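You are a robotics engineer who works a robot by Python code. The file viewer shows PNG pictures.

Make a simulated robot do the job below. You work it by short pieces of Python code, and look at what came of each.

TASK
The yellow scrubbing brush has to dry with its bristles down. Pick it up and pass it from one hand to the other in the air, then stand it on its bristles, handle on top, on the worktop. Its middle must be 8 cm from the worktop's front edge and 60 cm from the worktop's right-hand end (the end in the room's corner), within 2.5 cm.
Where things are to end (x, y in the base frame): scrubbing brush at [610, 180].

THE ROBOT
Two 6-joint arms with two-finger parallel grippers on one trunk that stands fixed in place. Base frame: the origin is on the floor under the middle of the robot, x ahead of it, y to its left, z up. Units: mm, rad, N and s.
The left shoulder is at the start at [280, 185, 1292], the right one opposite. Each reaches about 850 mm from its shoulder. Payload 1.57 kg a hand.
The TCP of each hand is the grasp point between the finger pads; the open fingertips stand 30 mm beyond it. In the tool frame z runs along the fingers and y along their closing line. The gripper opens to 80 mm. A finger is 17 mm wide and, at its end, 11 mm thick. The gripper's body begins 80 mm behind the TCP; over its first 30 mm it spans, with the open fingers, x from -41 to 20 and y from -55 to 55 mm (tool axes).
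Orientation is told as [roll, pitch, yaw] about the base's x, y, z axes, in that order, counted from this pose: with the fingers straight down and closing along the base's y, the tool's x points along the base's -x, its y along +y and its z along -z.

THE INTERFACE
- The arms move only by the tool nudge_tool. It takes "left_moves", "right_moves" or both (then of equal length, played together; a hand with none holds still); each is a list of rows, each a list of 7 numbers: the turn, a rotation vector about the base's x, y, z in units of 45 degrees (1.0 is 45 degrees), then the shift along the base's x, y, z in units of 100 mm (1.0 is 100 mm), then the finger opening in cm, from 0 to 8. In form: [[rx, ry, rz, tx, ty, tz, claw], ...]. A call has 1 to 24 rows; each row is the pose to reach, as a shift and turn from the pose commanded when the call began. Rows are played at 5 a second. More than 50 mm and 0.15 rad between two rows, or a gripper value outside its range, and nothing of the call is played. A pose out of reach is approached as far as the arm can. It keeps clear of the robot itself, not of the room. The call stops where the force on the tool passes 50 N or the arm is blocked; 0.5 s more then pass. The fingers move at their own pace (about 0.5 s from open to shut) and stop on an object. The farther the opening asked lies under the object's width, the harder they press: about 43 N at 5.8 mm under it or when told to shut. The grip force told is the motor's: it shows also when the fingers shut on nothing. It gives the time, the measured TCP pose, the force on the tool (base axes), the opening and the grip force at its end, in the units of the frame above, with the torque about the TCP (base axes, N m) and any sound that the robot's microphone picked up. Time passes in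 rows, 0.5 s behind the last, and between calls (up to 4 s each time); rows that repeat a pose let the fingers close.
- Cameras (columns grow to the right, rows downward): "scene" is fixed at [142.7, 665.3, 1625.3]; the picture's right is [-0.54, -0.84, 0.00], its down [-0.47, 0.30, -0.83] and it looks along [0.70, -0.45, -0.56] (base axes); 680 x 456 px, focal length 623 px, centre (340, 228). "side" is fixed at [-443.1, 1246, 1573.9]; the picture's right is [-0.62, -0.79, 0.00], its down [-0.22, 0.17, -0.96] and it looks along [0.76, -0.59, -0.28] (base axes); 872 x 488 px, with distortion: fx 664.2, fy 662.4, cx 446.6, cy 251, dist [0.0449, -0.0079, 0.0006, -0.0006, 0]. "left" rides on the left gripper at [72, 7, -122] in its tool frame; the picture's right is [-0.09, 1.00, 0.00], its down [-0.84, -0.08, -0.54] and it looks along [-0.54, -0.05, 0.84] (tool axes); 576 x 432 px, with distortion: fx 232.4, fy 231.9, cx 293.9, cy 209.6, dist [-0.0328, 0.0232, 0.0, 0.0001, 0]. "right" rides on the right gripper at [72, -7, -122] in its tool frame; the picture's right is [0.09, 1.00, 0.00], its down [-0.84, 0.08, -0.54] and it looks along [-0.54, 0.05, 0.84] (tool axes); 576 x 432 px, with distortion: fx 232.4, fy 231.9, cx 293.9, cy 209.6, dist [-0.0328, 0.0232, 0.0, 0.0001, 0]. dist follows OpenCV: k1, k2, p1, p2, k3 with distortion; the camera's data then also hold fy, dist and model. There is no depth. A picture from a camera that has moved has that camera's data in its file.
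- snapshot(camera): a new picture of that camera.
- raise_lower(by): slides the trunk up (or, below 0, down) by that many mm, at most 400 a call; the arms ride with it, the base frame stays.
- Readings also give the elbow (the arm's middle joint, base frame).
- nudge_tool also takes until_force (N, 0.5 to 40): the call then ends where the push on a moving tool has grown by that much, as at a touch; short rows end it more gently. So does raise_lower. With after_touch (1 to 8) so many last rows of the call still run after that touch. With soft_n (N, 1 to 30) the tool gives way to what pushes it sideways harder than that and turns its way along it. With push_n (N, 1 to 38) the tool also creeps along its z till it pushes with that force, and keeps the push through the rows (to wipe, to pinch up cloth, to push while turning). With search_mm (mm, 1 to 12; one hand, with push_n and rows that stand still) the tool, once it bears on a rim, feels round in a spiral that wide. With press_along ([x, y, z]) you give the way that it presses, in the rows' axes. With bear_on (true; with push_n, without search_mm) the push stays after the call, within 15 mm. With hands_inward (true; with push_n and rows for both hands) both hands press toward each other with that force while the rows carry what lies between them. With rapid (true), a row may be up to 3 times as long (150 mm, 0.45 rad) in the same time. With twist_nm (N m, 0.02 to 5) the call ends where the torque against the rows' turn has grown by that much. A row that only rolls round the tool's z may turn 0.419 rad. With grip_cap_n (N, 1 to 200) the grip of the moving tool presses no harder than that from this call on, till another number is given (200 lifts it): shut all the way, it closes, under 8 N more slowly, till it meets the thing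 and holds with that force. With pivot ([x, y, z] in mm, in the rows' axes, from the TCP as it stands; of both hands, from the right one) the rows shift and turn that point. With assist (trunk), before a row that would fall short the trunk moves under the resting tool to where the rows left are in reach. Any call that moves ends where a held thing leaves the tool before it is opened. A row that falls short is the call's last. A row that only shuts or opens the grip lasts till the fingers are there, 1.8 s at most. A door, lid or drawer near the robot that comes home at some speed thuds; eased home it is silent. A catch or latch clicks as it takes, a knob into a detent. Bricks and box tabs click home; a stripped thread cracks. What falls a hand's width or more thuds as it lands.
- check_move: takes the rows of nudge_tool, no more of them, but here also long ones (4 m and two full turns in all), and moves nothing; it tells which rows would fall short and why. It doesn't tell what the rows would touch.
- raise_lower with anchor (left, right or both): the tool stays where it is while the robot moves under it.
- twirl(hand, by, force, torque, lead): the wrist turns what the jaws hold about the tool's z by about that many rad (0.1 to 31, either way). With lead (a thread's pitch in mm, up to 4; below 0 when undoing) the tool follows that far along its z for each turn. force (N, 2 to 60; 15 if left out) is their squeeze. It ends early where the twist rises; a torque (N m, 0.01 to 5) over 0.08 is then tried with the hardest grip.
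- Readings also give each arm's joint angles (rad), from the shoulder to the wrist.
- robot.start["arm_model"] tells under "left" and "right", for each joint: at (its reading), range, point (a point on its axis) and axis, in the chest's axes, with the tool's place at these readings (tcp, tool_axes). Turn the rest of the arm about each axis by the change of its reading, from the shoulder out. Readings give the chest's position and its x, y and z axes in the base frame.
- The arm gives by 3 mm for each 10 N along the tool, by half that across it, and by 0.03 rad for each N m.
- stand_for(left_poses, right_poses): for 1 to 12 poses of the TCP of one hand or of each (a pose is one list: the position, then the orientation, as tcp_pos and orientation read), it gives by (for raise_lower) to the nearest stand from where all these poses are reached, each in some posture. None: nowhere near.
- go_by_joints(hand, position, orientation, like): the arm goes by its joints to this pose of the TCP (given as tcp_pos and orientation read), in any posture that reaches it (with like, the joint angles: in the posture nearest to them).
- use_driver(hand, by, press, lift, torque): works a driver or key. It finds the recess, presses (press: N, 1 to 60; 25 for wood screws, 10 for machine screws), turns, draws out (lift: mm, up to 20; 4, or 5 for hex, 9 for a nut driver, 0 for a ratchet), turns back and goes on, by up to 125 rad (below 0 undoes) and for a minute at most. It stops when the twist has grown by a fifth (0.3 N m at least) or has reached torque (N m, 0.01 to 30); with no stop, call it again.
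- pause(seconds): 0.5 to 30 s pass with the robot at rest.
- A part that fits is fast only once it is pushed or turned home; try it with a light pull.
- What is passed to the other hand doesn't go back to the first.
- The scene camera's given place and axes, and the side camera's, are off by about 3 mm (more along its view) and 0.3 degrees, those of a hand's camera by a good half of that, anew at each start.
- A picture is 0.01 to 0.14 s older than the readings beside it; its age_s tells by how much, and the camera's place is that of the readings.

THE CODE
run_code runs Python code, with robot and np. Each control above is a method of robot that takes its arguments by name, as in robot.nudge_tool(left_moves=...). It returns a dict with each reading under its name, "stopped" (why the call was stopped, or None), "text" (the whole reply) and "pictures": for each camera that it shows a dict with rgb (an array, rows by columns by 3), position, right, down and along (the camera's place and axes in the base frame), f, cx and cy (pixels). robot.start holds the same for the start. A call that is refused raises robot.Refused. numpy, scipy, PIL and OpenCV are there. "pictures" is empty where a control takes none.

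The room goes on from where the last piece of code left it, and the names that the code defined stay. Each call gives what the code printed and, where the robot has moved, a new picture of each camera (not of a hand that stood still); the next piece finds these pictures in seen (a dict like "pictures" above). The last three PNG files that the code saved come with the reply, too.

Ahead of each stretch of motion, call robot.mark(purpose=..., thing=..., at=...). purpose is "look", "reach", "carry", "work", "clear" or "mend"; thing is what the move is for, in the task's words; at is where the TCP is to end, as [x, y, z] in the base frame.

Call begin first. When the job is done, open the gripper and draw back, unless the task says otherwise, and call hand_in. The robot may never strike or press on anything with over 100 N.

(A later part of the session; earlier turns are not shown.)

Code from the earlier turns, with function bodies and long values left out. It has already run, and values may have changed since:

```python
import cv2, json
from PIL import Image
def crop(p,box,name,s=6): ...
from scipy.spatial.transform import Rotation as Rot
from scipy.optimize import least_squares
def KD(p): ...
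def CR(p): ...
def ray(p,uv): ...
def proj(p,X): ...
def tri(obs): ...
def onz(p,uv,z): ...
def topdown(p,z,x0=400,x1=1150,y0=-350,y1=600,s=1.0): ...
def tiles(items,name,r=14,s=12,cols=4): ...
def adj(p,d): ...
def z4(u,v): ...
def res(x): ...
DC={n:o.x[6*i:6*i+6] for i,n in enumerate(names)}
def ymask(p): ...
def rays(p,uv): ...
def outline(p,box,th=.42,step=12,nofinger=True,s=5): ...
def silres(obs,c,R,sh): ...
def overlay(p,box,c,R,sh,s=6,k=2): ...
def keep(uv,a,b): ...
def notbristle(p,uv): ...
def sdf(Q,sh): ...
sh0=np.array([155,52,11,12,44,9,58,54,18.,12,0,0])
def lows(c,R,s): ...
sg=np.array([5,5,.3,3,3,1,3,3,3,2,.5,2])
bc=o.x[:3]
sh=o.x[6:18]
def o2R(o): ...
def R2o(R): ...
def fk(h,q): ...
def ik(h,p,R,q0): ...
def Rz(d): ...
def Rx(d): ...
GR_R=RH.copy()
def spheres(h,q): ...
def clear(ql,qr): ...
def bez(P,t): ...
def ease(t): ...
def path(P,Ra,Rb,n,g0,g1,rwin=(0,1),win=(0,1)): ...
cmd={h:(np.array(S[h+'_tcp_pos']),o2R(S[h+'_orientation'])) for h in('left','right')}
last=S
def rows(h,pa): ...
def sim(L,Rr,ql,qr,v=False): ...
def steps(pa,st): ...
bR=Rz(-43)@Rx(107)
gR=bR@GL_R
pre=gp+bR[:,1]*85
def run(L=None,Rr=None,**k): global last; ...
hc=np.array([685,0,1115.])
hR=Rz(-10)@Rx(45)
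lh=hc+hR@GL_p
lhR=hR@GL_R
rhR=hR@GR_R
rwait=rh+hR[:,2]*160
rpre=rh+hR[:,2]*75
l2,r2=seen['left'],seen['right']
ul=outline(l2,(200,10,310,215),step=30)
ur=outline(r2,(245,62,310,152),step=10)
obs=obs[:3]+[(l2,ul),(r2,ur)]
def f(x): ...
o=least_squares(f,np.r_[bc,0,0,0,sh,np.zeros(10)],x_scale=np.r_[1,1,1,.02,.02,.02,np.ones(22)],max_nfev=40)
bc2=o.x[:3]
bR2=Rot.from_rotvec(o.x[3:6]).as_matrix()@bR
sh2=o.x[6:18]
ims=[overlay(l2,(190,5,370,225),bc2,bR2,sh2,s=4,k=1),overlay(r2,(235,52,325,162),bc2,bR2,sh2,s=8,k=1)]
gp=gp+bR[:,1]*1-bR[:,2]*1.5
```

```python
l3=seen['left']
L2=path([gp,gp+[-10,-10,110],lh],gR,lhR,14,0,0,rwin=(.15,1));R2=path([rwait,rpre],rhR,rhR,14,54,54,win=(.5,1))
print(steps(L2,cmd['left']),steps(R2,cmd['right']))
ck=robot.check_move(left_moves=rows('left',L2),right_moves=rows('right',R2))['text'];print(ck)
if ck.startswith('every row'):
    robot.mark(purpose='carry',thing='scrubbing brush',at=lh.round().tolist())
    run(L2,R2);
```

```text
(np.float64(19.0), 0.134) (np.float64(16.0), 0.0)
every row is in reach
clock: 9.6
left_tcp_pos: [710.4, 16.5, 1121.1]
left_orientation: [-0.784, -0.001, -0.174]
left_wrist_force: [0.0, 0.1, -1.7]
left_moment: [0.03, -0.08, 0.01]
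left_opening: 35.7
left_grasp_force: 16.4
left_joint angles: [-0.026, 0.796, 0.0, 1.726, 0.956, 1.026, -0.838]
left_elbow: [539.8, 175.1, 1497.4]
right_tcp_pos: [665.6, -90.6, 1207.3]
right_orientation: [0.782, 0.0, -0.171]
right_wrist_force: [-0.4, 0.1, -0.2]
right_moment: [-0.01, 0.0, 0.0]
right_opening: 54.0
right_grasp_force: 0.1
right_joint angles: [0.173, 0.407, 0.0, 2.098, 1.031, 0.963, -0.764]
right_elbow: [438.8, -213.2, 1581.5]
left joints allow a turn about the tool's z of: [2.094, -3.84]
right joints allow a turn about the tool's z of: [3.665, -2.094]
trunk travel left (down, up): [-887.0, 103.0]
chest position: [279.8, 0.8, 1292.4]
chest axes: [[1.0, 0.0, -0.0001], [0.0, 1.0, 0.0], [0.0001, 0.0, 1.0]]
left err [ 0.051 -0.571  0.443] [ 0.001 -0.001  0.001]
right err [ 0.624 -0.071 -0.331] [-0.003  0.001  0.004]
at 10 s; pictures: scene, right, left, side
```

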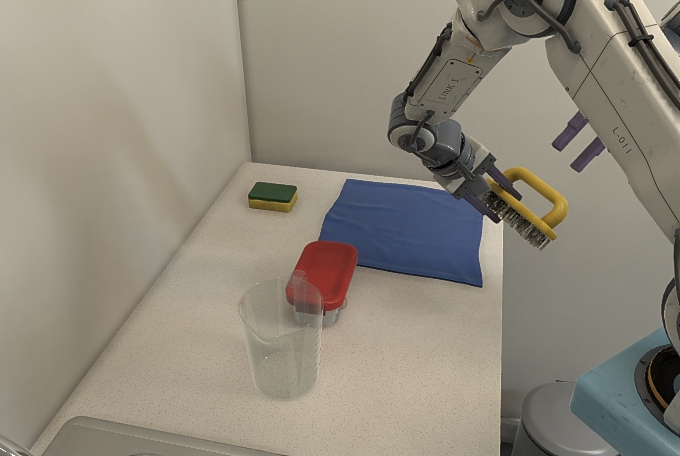

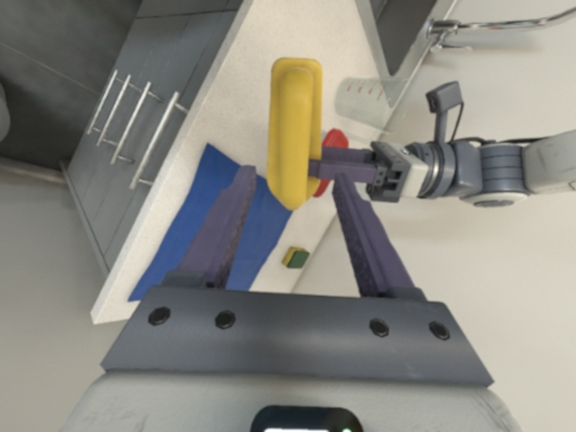

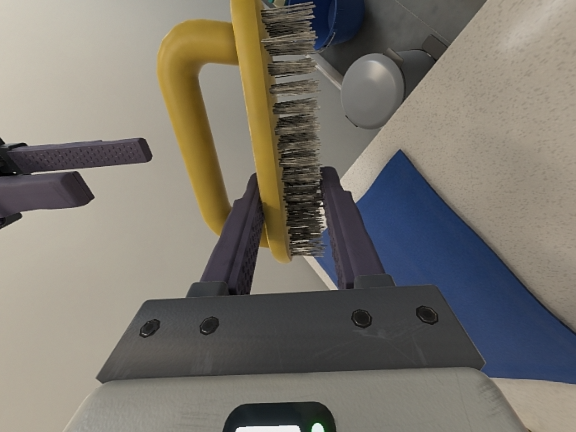

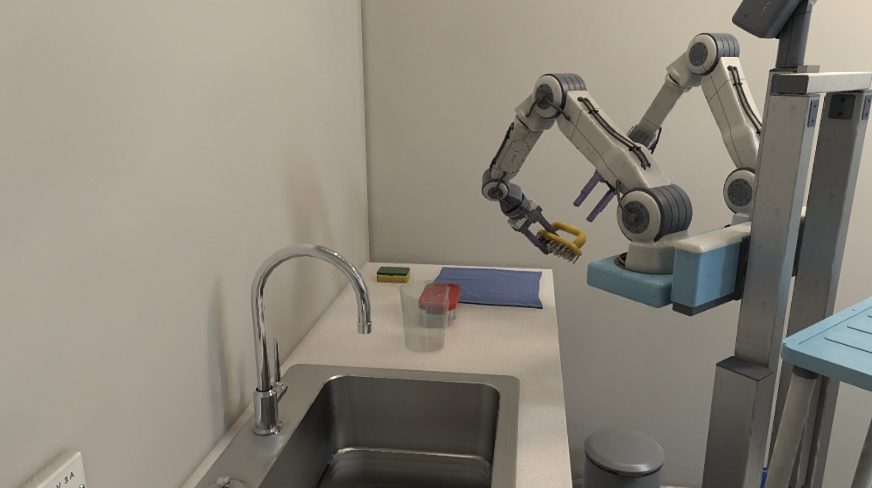

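```python
l4,r4,s4,d4=seen['left'],seen['right'],adj(seen['scene'],DC['sc']),adj(seen['side'],DC['si'])
def sdf(Q,sh):
    L,W,T,rc,H,r,a0,a1,rb,ry,nose,off,nl,lean=sh
    e=2.5
    q=np.abs(Q[...,:2])-[L/2-rc,W/2-rc]; q[...,1]+=nose*np.clip((Q[...,0]-(L/2-nl))/nl,0,1.2)**2
    d2=np.linalg.norm(np.maximum(q,0),axis=-1)+np.minimum(q.max(-1),0)-rc+e
    dz=np.abs(Q[...,2])-T/2+e
    dp=np.hypot(np.maximum(d2,0),np.maximum(dz,0))+np.minimum(np.maximum(d2,dz),0)-e
    A=np.array([a0,0]);B=np.array([a1,H]);Cc=np.array([0,H])
    p0=B+(A-B)/np.linalg.norm(A-B)*rb;p2=B+[-rb,0]
    pts=[A+(B-A)*.12]+[(1-t)**2*p0+2*t*(1-t)*B+t*t*p2 for t in np.linspace(0,1,5)]+[Cc]
    X=np.stack([np.abs(Q[...,0]-off-lean*(1-Q[...,2]/H)),Q[...,2]],-1);d=1e9
    for u,v in zip(pts[:-1],pts[1:]):
        t=np.clip(((X-u)@(v-u))/((v-u)@(v-u)),0,1)
        d=np.minimum(d,((X-u-t[...,None]*(v-u))**2).sum(-1))
    dh=np.maximum(np.sqrt(d+(Q[...,1]*r/ry)**2)-r,-Q[...,2])
    return np.minimum(dp,dh)
sh0=np.array([160,52,11,10,44.7,8.3,58,58,22,12.6,16,-4,45,0]);sg=np.array([3,2,.3,2,.5,.5,3,3,3,1,4,3,8,3])
obsH=[(l4,outline(l4,(150,0,300,270),step=40)),(r4,outline(r4,(260,50,324,215),step=20)),(s4,outline(s4,(480,160,575,245),nofinger=False)),(d4,outline(d4,(530,215,592,260),nofinger=False))]
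# leave out bristle-side points in the fixed cameras
def nb(p,uv,c,R):
    o_,d=rays(p,uv);n=R[:,2];t=((c-n*14-o_)@n)/(d@n);Q=(o_+d*t[:,None]-c)@R
    return uv
def f(x):
    R=Rot.from_rotvec(x[3:6]).as_matrix()@hR
    ob=[(p,uv+x[20+2*i:22+2*i]) for i,(p,uv) in enumerate(obsH)]
    r=silres(ob,x[:3],R,x[6:20]); r=np.sign(r)*np.sqrt(np.log1p(r*r))
    return np.r_[r,(x[6:20]-sh0)/sg,x[20:]*1.2]
o=least_squares(f,np.r_[hc-hR[:,1]*3,0,0,0,sh0,np.zeros(8)],x_scale=np.r_[1,1,1,.02,.02,.02,np.ones(22)],max_nfev=50)
c4=o.x[:3];R4=Rot.from_rotvec(o.x[3:6]).as_matrix()@hR;sh=o.x[6:20]
print((c4-hc)@hR,np.degrees(o.x[3:6]@hR),sh,o.x[20:],np.std(o.fun))
BL=31
ims=[overlay(l4,(150,0,340,270),c4,R4,sh,s=3,k=.5),overlay(r4,(250,50,340,212),c4,R4,sh,s=5,k=1),overlay(s4,(480,140,575,275),c4,R4,sh,s=6,k=1)]
Image.fromarray(np.hstack(ims)).save('a.png')
print('left tcp in brush',(np.array(last['left_tcp_pos'])-c4)@R4)
```

```text
[ 3.159 -3.932  3.459] [-2.768 -1.201  0.35 ] [159.926  49.4    10.455  13.884  43.776   7.9    59.437  60.678  23.558
  13.2    14.638  -7.25   43.261   4.453] [ 0.474 -0.525 -0.395  0.496  0.162 -0.591  0.019  0.037] 0.7966494657179394
left tcp in brush [ 18.851  23.386 -13.034]
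at 10 s; pictures: a.png
```

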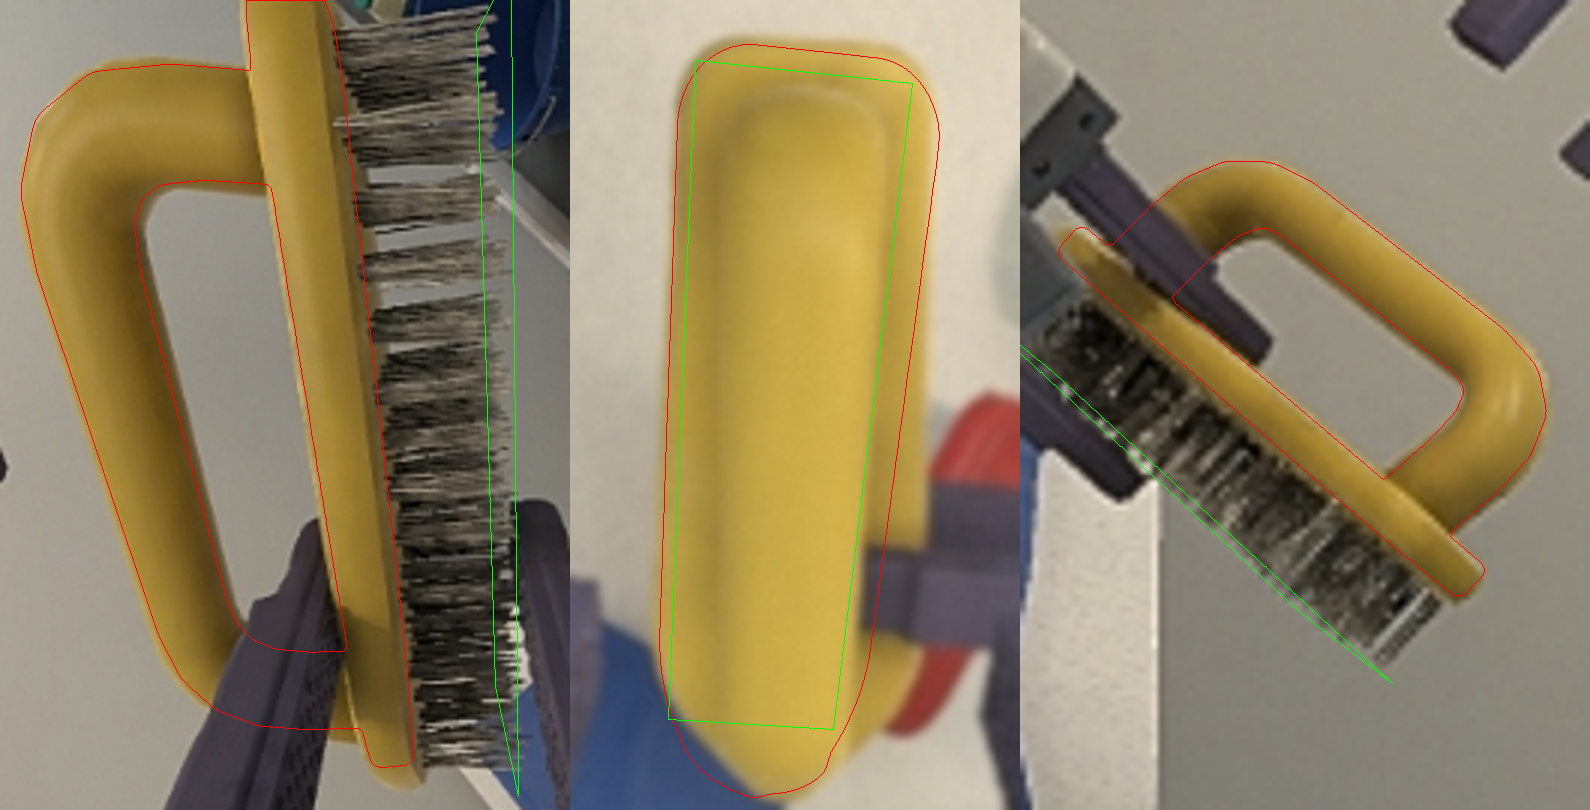

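```python
def sdf(Q,sh):
    L,W,T,rc,H,r,a0,a1,rb,ry,nose,off,nl,lean,tap=sh
    e=2.5
    q=np.abs(Q[...,:2])-[L/2-rc,W/2-rc]; q[...,1]+=nose*np.clip((Q[...,0]-(L/2-nl))/nl,0,1.2)**2-tap*Q[...,0]
    d2=np.linalg.norm(np.maximum(q,0),axis=-1)+np.minimum(q.max(-1),0)-rc+e
    dz=np.abs(Q[...,2])-T/2+e
    dp=np.hypot(np.maximum(d2,0),np.maximum(dz,0))+np.minimum(np.maximum(d2,dz),0)-e
    A=np.array([a0,0]);B=np.array([a1,H]);Cc=np.array([0,H])
    p0=B+(A-B)/np.linalg.norm(A-B)*rb;p2=B+[-rb,0]
    pts=[A+(B-A)*.12]+[(1-t)**2*p0+2*t*(1-t)*B+t*t*p2 for t in np.linspace(0,1,5)]+[Cc]
    X=np.stack([np.abs(Q[...,0]-off-lean*(1-Q[...,2]/H)),Q[...,2]],-1);d=1e9
    for u,v in zip(pts[:-1],pts[1:]):
        t=np.clip(((X-u)@(v-u))/((v-u)@(v-u)),0,1)
        d=np.minimum(d,((X-u-t[...,None]*(v-u))**2).sum(-1))
    dh=np.maximum(np.sqrt(d+(Q[...,1]*r/ry)**2)-r,-Q[...,2])
    return np.minimum(dp,dh)
sh0=np.array([163,57,11,10,44,8.1,59,60,22,13,25,-7,45,3,.053]);sg=np.array([3,2,.3,2,.5,.5,3,3,3,1,4,3,8,3,.01])
def f(x):
    R=Rot.from_rotvec(x[3:6]).as_matrix()@hR
    ob=[(p,uv+x[21+2*i:23+2*i]) for i,(p,uv) in enumerate(obsH)]
    r=silres(ob,x[:3],R,x[6:21]); r=np.sign(r)*np.sqrt(np.log1p(r*r))
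    return np.r_[r,(x[6:21]-sh0)/sg,x[21:]*1.2]
o=least_squares(f,np.r_[c4,hR[:,2]*.05,sh0,np.zeros(8)],x_scale=np.r_[1,1,1,.02,.02,.02,np.ones(14),.01,np.ones(8)],max_nfev=50)
c4=o.x[:3];R4=Rot.from_rotvec(o.x[3:6]).as_matrix()@hR;sh=o.x[6:21]
print((c4-hc)@hR,np.degrees(o.x[3:6]@hR),sh,o.x[21:],np.std(o.fun))
ims=[overlay(l4,(150,0,340,270),c4,R4,sh,s=3,k=.5),overlay(r4,(250,50,340,212),c4,R4,sh,s=5,k=1),overlay(s4,(480,140,575,275),c4,R4,sh,s=6,k=1)]
Image.fromarray(np.hstack(ims)).save('a.png')
print('left tcp in brush',(np.array(last['left_tcp_pos'])-c4)@R4)
```

```text
[ 2.856 -2.018  3.148] [-3.046 -0.922  3.092] [160.012  54.778  10.383  11.229  43.477   7.937  56.906  58.886  23.602
  13.027  27.479  -9.393  45.684   4.847   0.063] [ 0.502 -0.128 -0.738  0.419  0.3   -0.253  0.036  0.099] 0.7126091953964437
left tcp in brush [ 20.204  20.568 -12.657]
at 10 s; pictures: a.png
```

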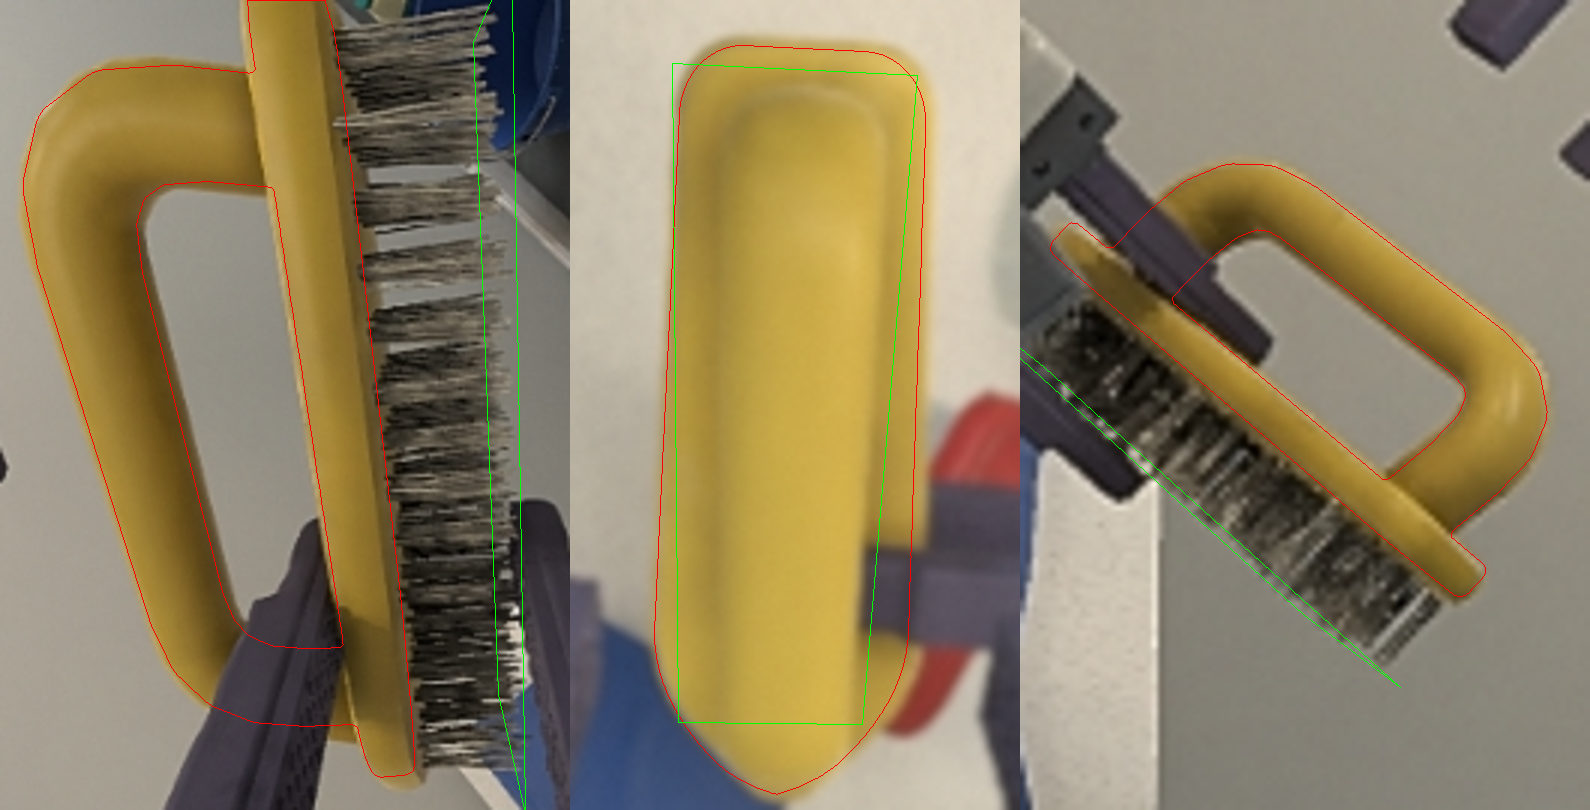

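```python
for u,v in((802,200),(789,600)):
    o_,d=ray(r4,(250+(u-570)/5-.5,50+v/5-.5));t=((hc+hR[:,2]*46.6-o_)@hR[:,2])/(d@hR[:,2]);print('handle line',(o_+d*t-hc)@hR)
R5=hR@Rot.from_rotvec(np.radians([-1,-.5,3])).as_matrix()
hcen=hc+hR@[2.9,-.6,46.4];c5=hcen-R5[:,2]*43.5
GR_p=np.array([-8,0,56.]);rh=c5+R5@GR_p;rhR2=R5@GR_R
R3=path([rpre,rh],rhR,rhR2,5,54,54,rwin=(0,.6))
ck=robot.check_move(right_moves=rows('right',R3))['text'];print(ck)
if ck.startswith('every row'):
    robot.mark(purpose='reach',thing='scrubbing brush',at=rh.round().tolist())
    run(None,R3)
    if last['stopped'] is None and np.linalg.norm(last['right_wrist_force'])<4 and np.linalg.norm(np.array(last['right_tcp_pos'])-rh)<4:
        run(None,[(rh,rhR2,0)],grip_cap_n=35)
```

```text
handle line [-56.058  -5.042  46.6  ]
handle line [12.635 -0.58  46.6  ]
every row is in reach
clock: 11.1
left_tcp_pos: [710.3, 16.5, 1121.0]
left_orientation: [-0.784, -0.001, -0.174]
left_wrist_force: [0.5, -0.3, -1.6]
left_moment: [0.03, -0.04, 0.0]
left_opening: 35.7
left_grasp_force: 16.9
left_joint angles: [-0.026, 0.796, 0.0, 1.728, 0.956, 1.026, -0.838]
left_elbow: [539.8, 175.1, 1497.4]
right_tcp_pos: [674.2, -41.0, 1155.3]
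right_orientation: [0.765, -0.041, -0.143]
right_wrist_force: [0.7, -0.3, -0.2]
right_moment: [0.0, 0.0, -0.02]
right_opening: 54.0
right_grasp_force: 0.1
right_joint angles: [0.024, 0.531, 0.0, 2.122, 1.23, 0.812, -0.935]
right_elbow: [476.1, -189.5, 1559.6]
right joints allow a turn about the tool's z of: [3.84, -1.92]
trunk travel left (down, up): [-887.0, 103.0]
chest position: [279.8, 0.8, 1292.4]
chest axes: [[1.0, 0.0, -0.0001], [0.0, 1.0, 0.0], [0.0001, 0.0, 1.0]]
right err [ 1.647 -0.375 -0.732] [-0.002  0.002  0.   ]
clock: 12.2
left_tcp_pos: [710.4, 16.5, 1120.8]
left_orientation: [-0.784, -0.001, -0.174]
left_wrist_force: [1.3, 0.2, -1.3]
left_mean force: [0.16, 0.16, -1.33]
left_moment: [0.04, -0.04, 0.01]
left_opening: 35.7
left_grasp_force: 17.4
left_joint angles: [-0.026, 0.796, 0.0, 1.728, 0.956, 1.026, -0.838]
left_elbow: [539.8, 175.1, 1497.4]
right_tcp_pos: [674.4, -41.0, 1155.3]
right_orientation: [0.765, -0.041, -0.143]
right_wrist_force: [-0.5, -0.4, 1.2]
right_mean force: [0.06, -0.24, -0.13]
right_moment: [-0.03, 0.01, 0.02]
right_opening: 25.0
right_grasp_force: 33.6
right_joint angles: [0.024, 0.531, 0.0, 2.121, 1.229, 0.812, -0.934]
right_elbow: [476.1, -189.5, 1559.6]
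right joints allow a turn about the tool's z of: [3.84, -1.92]
trunk travel left (down, up): [-887.0, 103.0]
chest position: [279.9, 0.8, 1292.4]
chest axes: [[1.0, 0.0, -0.0001], [0.0, 1.0, 0.0], [0.0001, 0.0, 1.0]]
right err [ 1.847 -0.375 -0.732] [-0.002  0.002  0.   ]
at 12 s; pictures: scene, right, side
```

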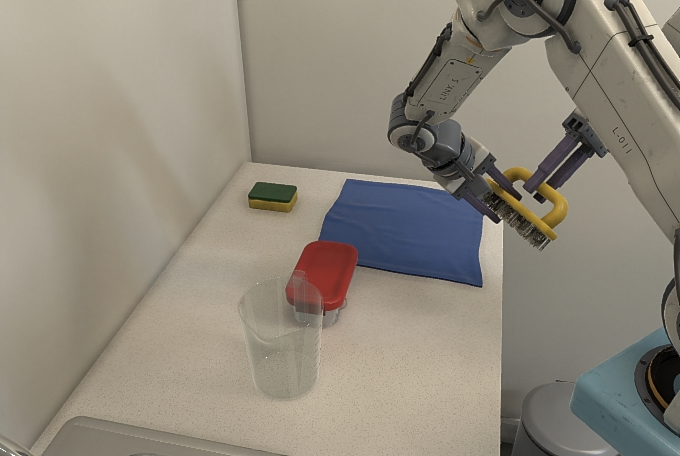

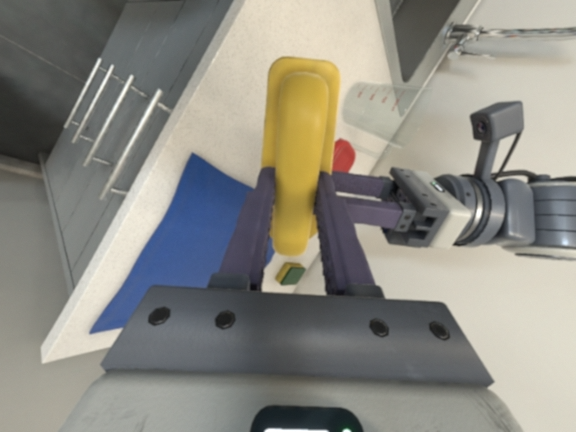

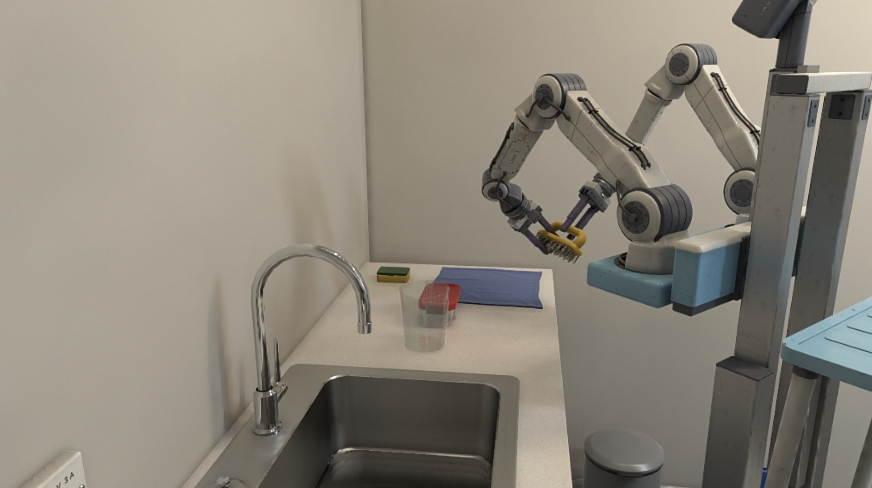

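```python
r5=seen['right']
pR=Rz(-45);inhand=(np.array(last['right_tcp_pos'])-c5)@R5;print(inhand)
rp=np.array([610,180,914+31.])+pR@inhand;rab=rp+[0,0,18]
lend=np.array([680,335,1290.])
L4=path([lh,lh+hR[:,1]*110,lh+hR[:,1]*230,lend],lhR,lhR,20,50,50,win=(0,.65))
L4=[(p,R,50 if i<5 else 80) for i,(p,R,g) in enumerate(L4)]
R4p=path([rh,rp+[0,0,140],rab],rhR2,pR@GR_R,20,0,0,win=(.2,1),rwin=(0,.7))
print(steps(L4,cmd['left']),steps(R4p,cmd['right']),[((p-lh)@hR).round(1) for p,_,_ in L4[:5]])
sim(L4,R4p,np.array(last['left_joint angles']),np.array(last['right_joint angles']))
ck=robot.check_move(left_moves=rows('left',L4),right_moves=rows('right',R4p))['text'];print(ck)
if ck.startswith('every row'):
    robot.mark(purpose='clear',thing='scrubbing brush',at=lend.tolist())
    run([(lh,lhR,50)])
    if last['left_opening']>47 and 23<last['right_opening']<27 and last['right_grasp_force']>25:
        robot.mark(purpose='carry',thing='scrubbing brush',at=rp.round().tolist())
        run(L4,R4p)
```

```text
[-6.151 -0.641 55.491]
(np.float64(38.3), 0.0) (np.float64(24.7), 0.118) [array([-0. , 14.3, -0. ]), array([-0.1, 35.9, -0.1]), array([-0.6, 63.5, -0.7]), array([-2. , 95.8, -2.3]), array([ -5. , 131.2,  -5.7])]
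clear [1, 1, 5, 28, 57, 85, 111, 132, 139, 142, 141, 136, 129, 107, 86, 75, 71, 72, 75, 78] err 0.0 dq 0.44 
  [ 0.621  0.709  0.     1.223  0.533  1.795 -0.834] [-0.847  0.949  0.     1.547  0.     0.645  1.632]
every row is in reach
clock: 12.8
left_tcp_pos: [709.8, 15.2, 1120.8]
left_orientation: [-0.784, -0.001, -0.174]
left_wrist_force: [0.4, 0.9, 0.4]
left_mean force: [0.48, 0.36, -0.65]
left_moment: [0.02, -0.01, -0.03]
left_opening: 49.5
left_grasp_force: 0.0
left_joint angles: [-0.03, 0.796, 0.0, 1.728, 0.958, 1.025, -0.838]
left_elbow: [540.5, 175.8, 1497.0]
right_tcp_pos: [674.5, -40.8, 1154.9]
right_orientation: [0.763, -0.041, -0.143]
right_wrist_force: [0.3, -1.0, -0.3]
right_mean force: [0.28, 0.12, 0.04]
right_moment: [-0.06, 0.02, -0.01]
right_opening: 25.0
right_grasp_force: 33.0
right_joint angles: [0.023, 0.531, 0.0, 2.121, 1.229, 0.81, -0.932]
right_elbow: [476.1, -189.5, 1559.6]
left joints allow a turn about the tool's z of: [2.094, -3.84]
trunk travel left (down, up): [-887.0, 103.0]
chest position: [279.9, 0.8, 1292.4]
chest axes: [[1.0, 0.0, -0.0001], [0.0, 1.0, 0.0], [0.0001, 0.0, 1.0]]
left err [-0.549 -1.871  0.143] [ 0.001 -0.001  0.001]
clock: 17.5
left_tcp_pos: [679.7, 334.0, 1288.5]
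left_orientation: [-0.783, -0.005, -0.171]
left_wrist_force: [0.2, -0.1, 0.4]
left_moment: [0.0, -0.01, -0.01]
left_opening: 79.7
left_grasp_force: 0.0
left_joint angles: [0.621, 0.702, 0.0, 1.236, 0.534, 1.785, -0.838]
left_elbow: [473.1, 324.3, 1517.6]
right_tcp_pos: [606.1, 184.3, 1017.3]
right_orientation: [0.002, 0.002, -0.781]
right_wrist_force: [-0.3, 0.6, 0.6]
right_moment: [-0.03, -0.01, -0.05]
right_opening: 25.0
right_grasp_force: 33.3
right_joint angles: [-0.846, 0.953, 0.0, 1.546, 0.002, 0.641, 1.627]
right_elbow: [470.3, 31.1, 1453.4]
left joints allow a turn about the tool's z of: [2.094, -3.84]
right joints allow a turn about the tool's z of: [1.396, -4.538]
trunk travel left (down, up): [-887.0, 103.0]
chest position: [279.9, 0.9, 1292.4]
chest axes: [[1.0, 0.0, -0.0001], [0.0, 1.0, -0.0001], [0.0001, 0.0001, 1.0]]
left err [-0.3 -1.  -1.5] [ 0.002 -0.005  0.004]
right err [ 0.903  0.404 -1.191] [0.003 0.    0.004]
at 17 s; pictures: scene, right, left, side
```

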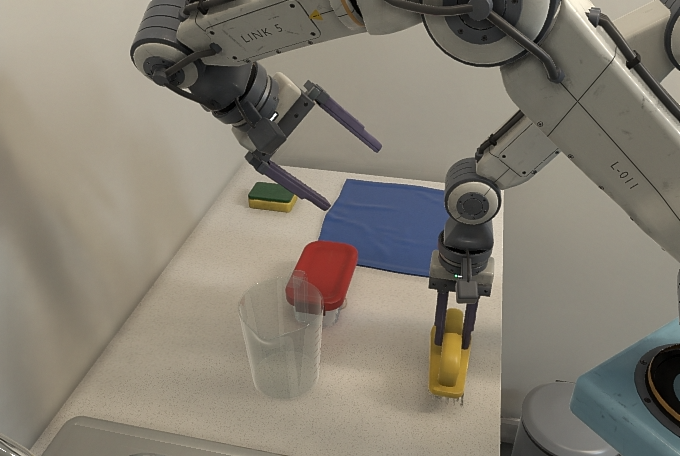

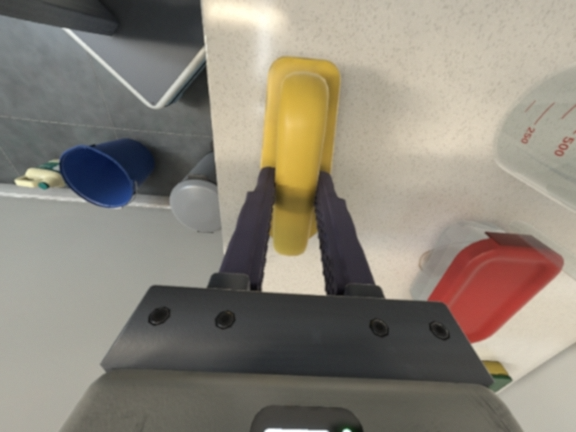

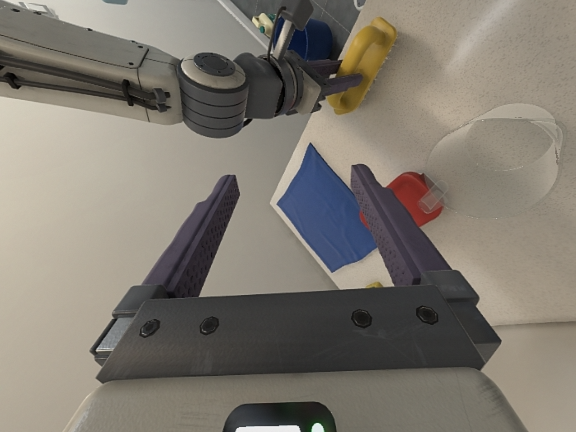

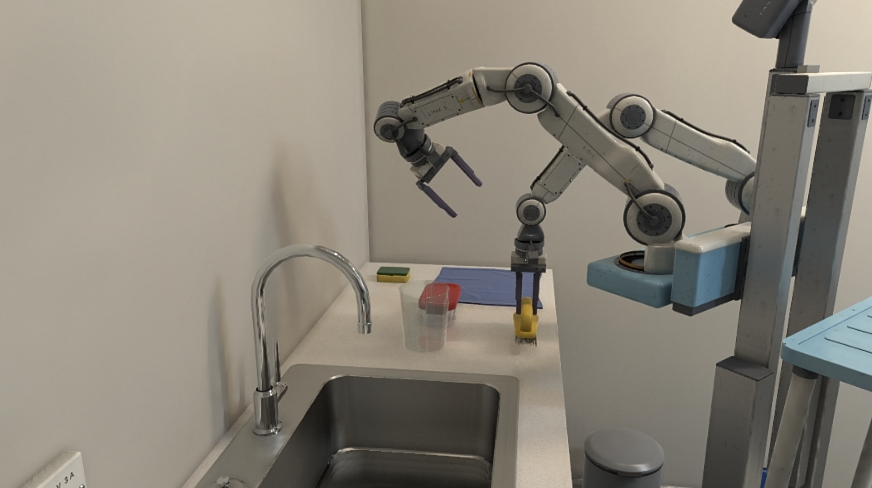

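```python
fR=pR@GR_R
robot.mark(purpose='carry',thing='scrubbing brush',at=rp.round().tolist())
run(None,[(rab-[0,0,d],fR,0) for d in (5,9,12,14.5,17,19.5,22,24.5,27)],until_force=3);
```

```text
clock: 19.7
left_tcp_pos: [679.6, 333.9, 1288.4]
left_orientation: [-0.783, -0.004, -0.171]
left_wrist_force: [-0.5, 0.0, 0.4]
left_moment: [0.0, 0.02, 0.0]
left_opening: 79.7
left_grasp_force: 0.1
left_joint angles: [0.621, 0.703, 0.0, 1.236, 0.534, 1.785, -0.838]
left_elbow: [473.1, 324.3, 1517.6]
right_tcp_pos: [606.1, 185.4, 996.7]
right_orientation: [-0.001, -0.003, -0.782]
right_wrist_force: [0.4, 0.4, 0.4]
right_moment: [-0.14, -0.01, -0.04]
right_opening: 25.0
right_grasp_force: 33.4
right_joint angles: [-0.848, 1.0, 0.0, 1.527, -0.005, 0.614, 1.634]
right_elbow: [476.7, 38.1, 1439.2]
right joints allow a turn about the tool's z of: [1.396, -4.538]
trunk travel left (down, up): [-888.0, 102.0]
chest position: [279.8, 0.9, 1292.4]
chest axes: [[1.0, 0.0, 0.0], [0.0, 1.0, -0.0001], [0.0, 0.0001, 1.0]]
stopped in row 9 (right hand): the force on the tool changed by as much as was asked; the commanded pose now lies on the row's line, as far along as the tool got
right err [0.903 1.504 5.209] [-0.003 -0.001  0.003]
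at 20 s; pictures: scene, right, side
```

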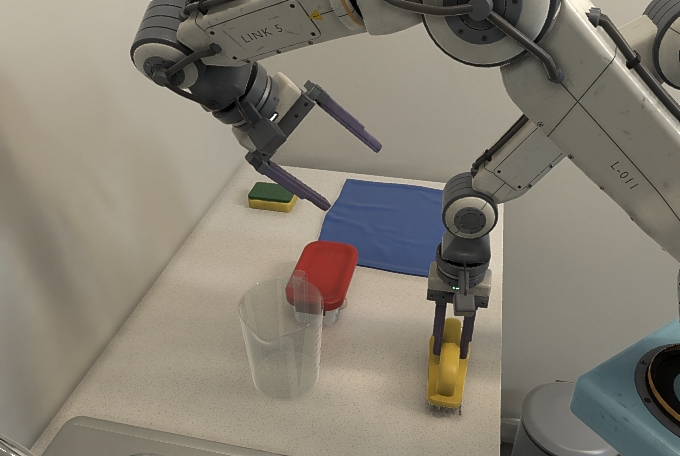

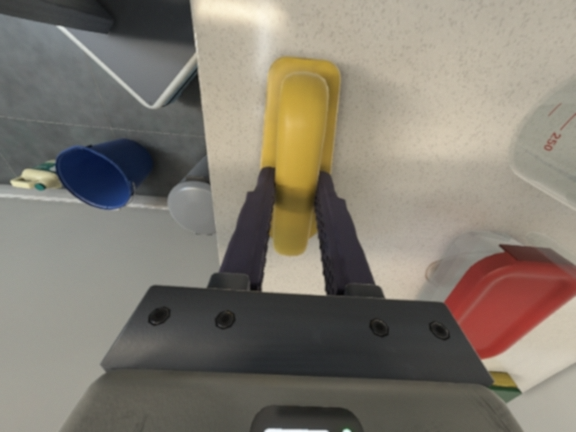

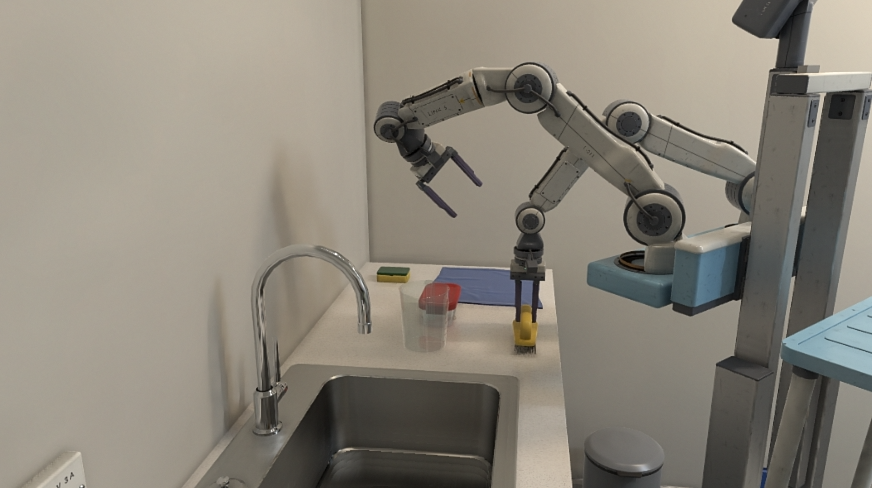

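```python
p0,Rr0=cmd['right'];pe=p0+[0,-70,140]
R6=[(p0,Rr0,80)]*2+path([p0,p0+[0,0,90],pe],Rr0,Rr0,7,80,80)
sim([(lend,lhR,80)]*9,R6,np.array(last['left_joint angles']),np.array(last['right_joint angles']))
ck=robot.check_move(right_moves=rows('right',R6))['text'];print(ck)
if ck.startswith('every row'):
    robot.mark(purpose='clear',thing='scrubbing brush',at=pe.round().tolist())
    run(None,[(p0,Rr0,50)])
    if last['right_opening']>45: run(None,R6[2:])
```

```text
clear [87, 87, 80, 73, 73, 84, 100, 115, 123] err 0.0 dq 0.08 
  [ 0.621  0.709  0.     1.223  0.533  1.795 -0.834] [-0.744  0.595  0.     1.77  -0.004  0.777  1.529]
every row is in reach
clock: 20.3
left_tcp_pos: [679.6, 334.0, 1288.5]
left_orientation: [-0.783, -0.005, -0.171]
left_wrist_force: [0.0, -0.1, -0.1]
left_mean force: [-0.17, -0.27, 0.11]
left_moment: [0.03, 0.0, 0.01]
left_opening: 79.7
left_grasp_force: 0.0
left_joint angles: [0.621, 0.702, 0.0, 1.236, 0.534, 1.785, -0.838]
left_elbow: [473.1, 324.3, 1517.6]
right_tcp_pos: [606.2, 185.4, 996.5]
right_orientation: [-0.001, -0.003, -0.782]
right_wrist_force: [-0.4, 0.0, 0.5]
right_mean force: [0.04, 0.08, 0.37]
right_moment: [0.02, -0.03, 0.04]
right_opening: 50.5
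right_grasp_force: 0.0
right_joint angles: [-0.848, 1.002, 0.0, 1.525, -0.005, 0.614, 1.634]
right_elbow: [476.7, 38.1, 1439.2]
right joints allow a turn about the tool's z of: [1.396, -4.538]
trunk travel left (down, up): [-888.0, 102.0]
chest position: [279.8, 0.9, 1292.4]
chest axes: [[1.0, 0.0, -0.0001], [0.0, 1.0, -0.0001], [0.0001, 0.0001, 1.0]]
right err [ 0.1  0.  -0.2] [0. 0. 0.]
clock: 22.2
left_tcp_pos: [679.6, 334.0, 1288.4]
left_orientation: [-0.783, -0.004, -0.171]
left_wrist_force: [0.8, 0.7, 0.6]
left_moment: [0.02, -0.01, -0.03]
left_opening: 79.7
left_grasp_force: 0.1
left_joint angles: [0.621, 0.703, 0.0, 1.236, 0.534, 1.785, -0.838]
left_elbow: [473.1, 324.3, 1517.6]
right_tcp_pos: [605.6, 113.5, 1136.6]
right_orientation: [-0.001, -0.001, -0.781]
right_wrist_force: [0.9, -0.5, -0.8]
right_moment: [0.01, 0.0, 0.0]
right_opening: 80.2
right_grasp_force: 0.0
right_joint angles: [-0.744, 0.592, 0.0, 1.777, -0.002, 0.773, 1.525]
right_elbow: [435.7, -40.3, 1544.1]
right joints allow a turn about the tool's z of: [1.396, -4.538]
trunk travel left (down, up): [-888.0, 102.0]
chest position: [279.8, 0.9, 1292.4]
chest axes: [[1.0, 0.0001, -0.0001], [-0.0001, 1.0, -0.0001], [0.0001, 0.0001, 1.0]]
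right err [-0.5 -1.9 -0.1] [0.001 0.001 0.001]
at 22 s; pictures: scene, right, side
```

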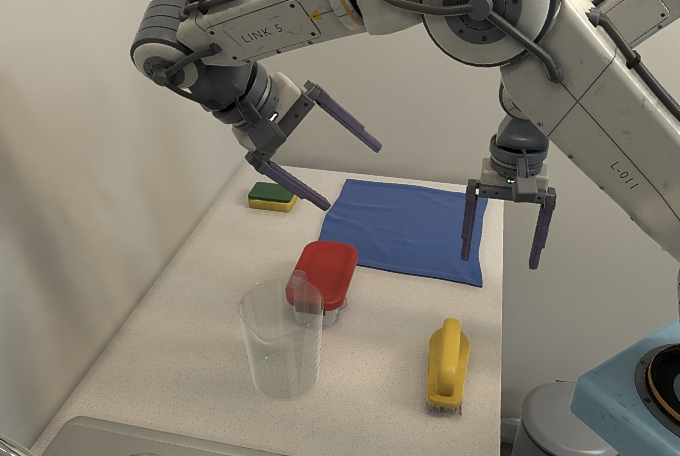

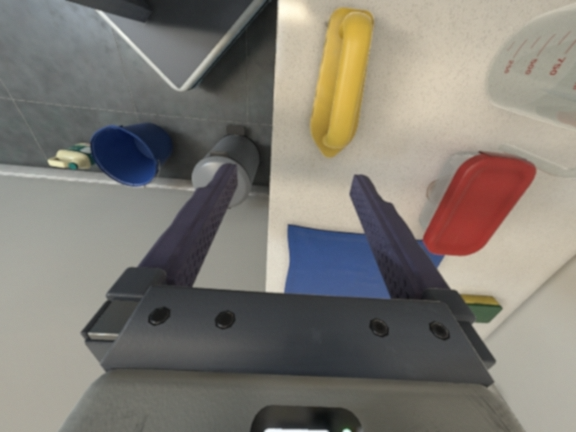

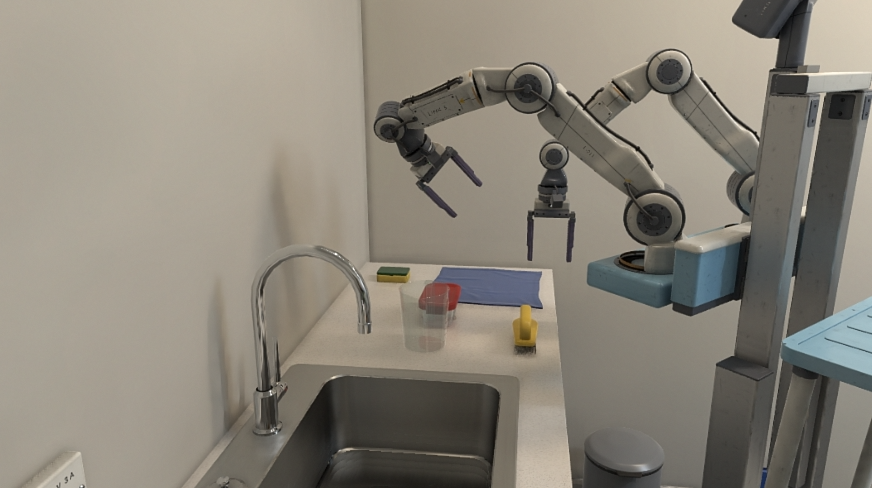

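```python
lf=robot.snapshot(camera='left')['pictures']['left'];rf=seen['right'];sf=adj(seen['scene'],DC['sc']);df=adj(seen['side'],DC['si'])
ob=[(rf,outline(rf,(300,0,385,165),step=25)),(sf,outline(sf,(415,310,480,412),nofinger=False)),(df,outline(df,(505,298,545,346),nofinger=False)),(lf,outline(lf,(310,10,405,130),step=25))]
o=least_squares(lambda x:silres(ob,x[:3],Rot.from_rotvec(x[3:]).as_matrix()@pR,sh),[610,180,941,0,0,0],loss='soft_l1',x_scale=[1,1,1,.02,.02,.02])
print('centre',o.x[:3],'tilt',np.degrees(o.x[3:]),np.std(o.fun))
k=onz(sf,(503.6,188.6),911);e=onz(sf,(499.5,450),911);u=(e-k)/np.linalg.norm(e-k);v=o.x[:3]-k
print('from end',v@u,'from front',abs(v[0]*u[1]-v[1]*u[0]))
```

```text
centre [613.077 179.372 939.213] tilt [-0.669  0.736  0.408] 0.9378579609724403
from end 592.3639818688728 from front 82.2926952339339
at 22 s; pictures: none, as the robot has not moved
```

Request:
hand_in()

```text
Handed in.
```

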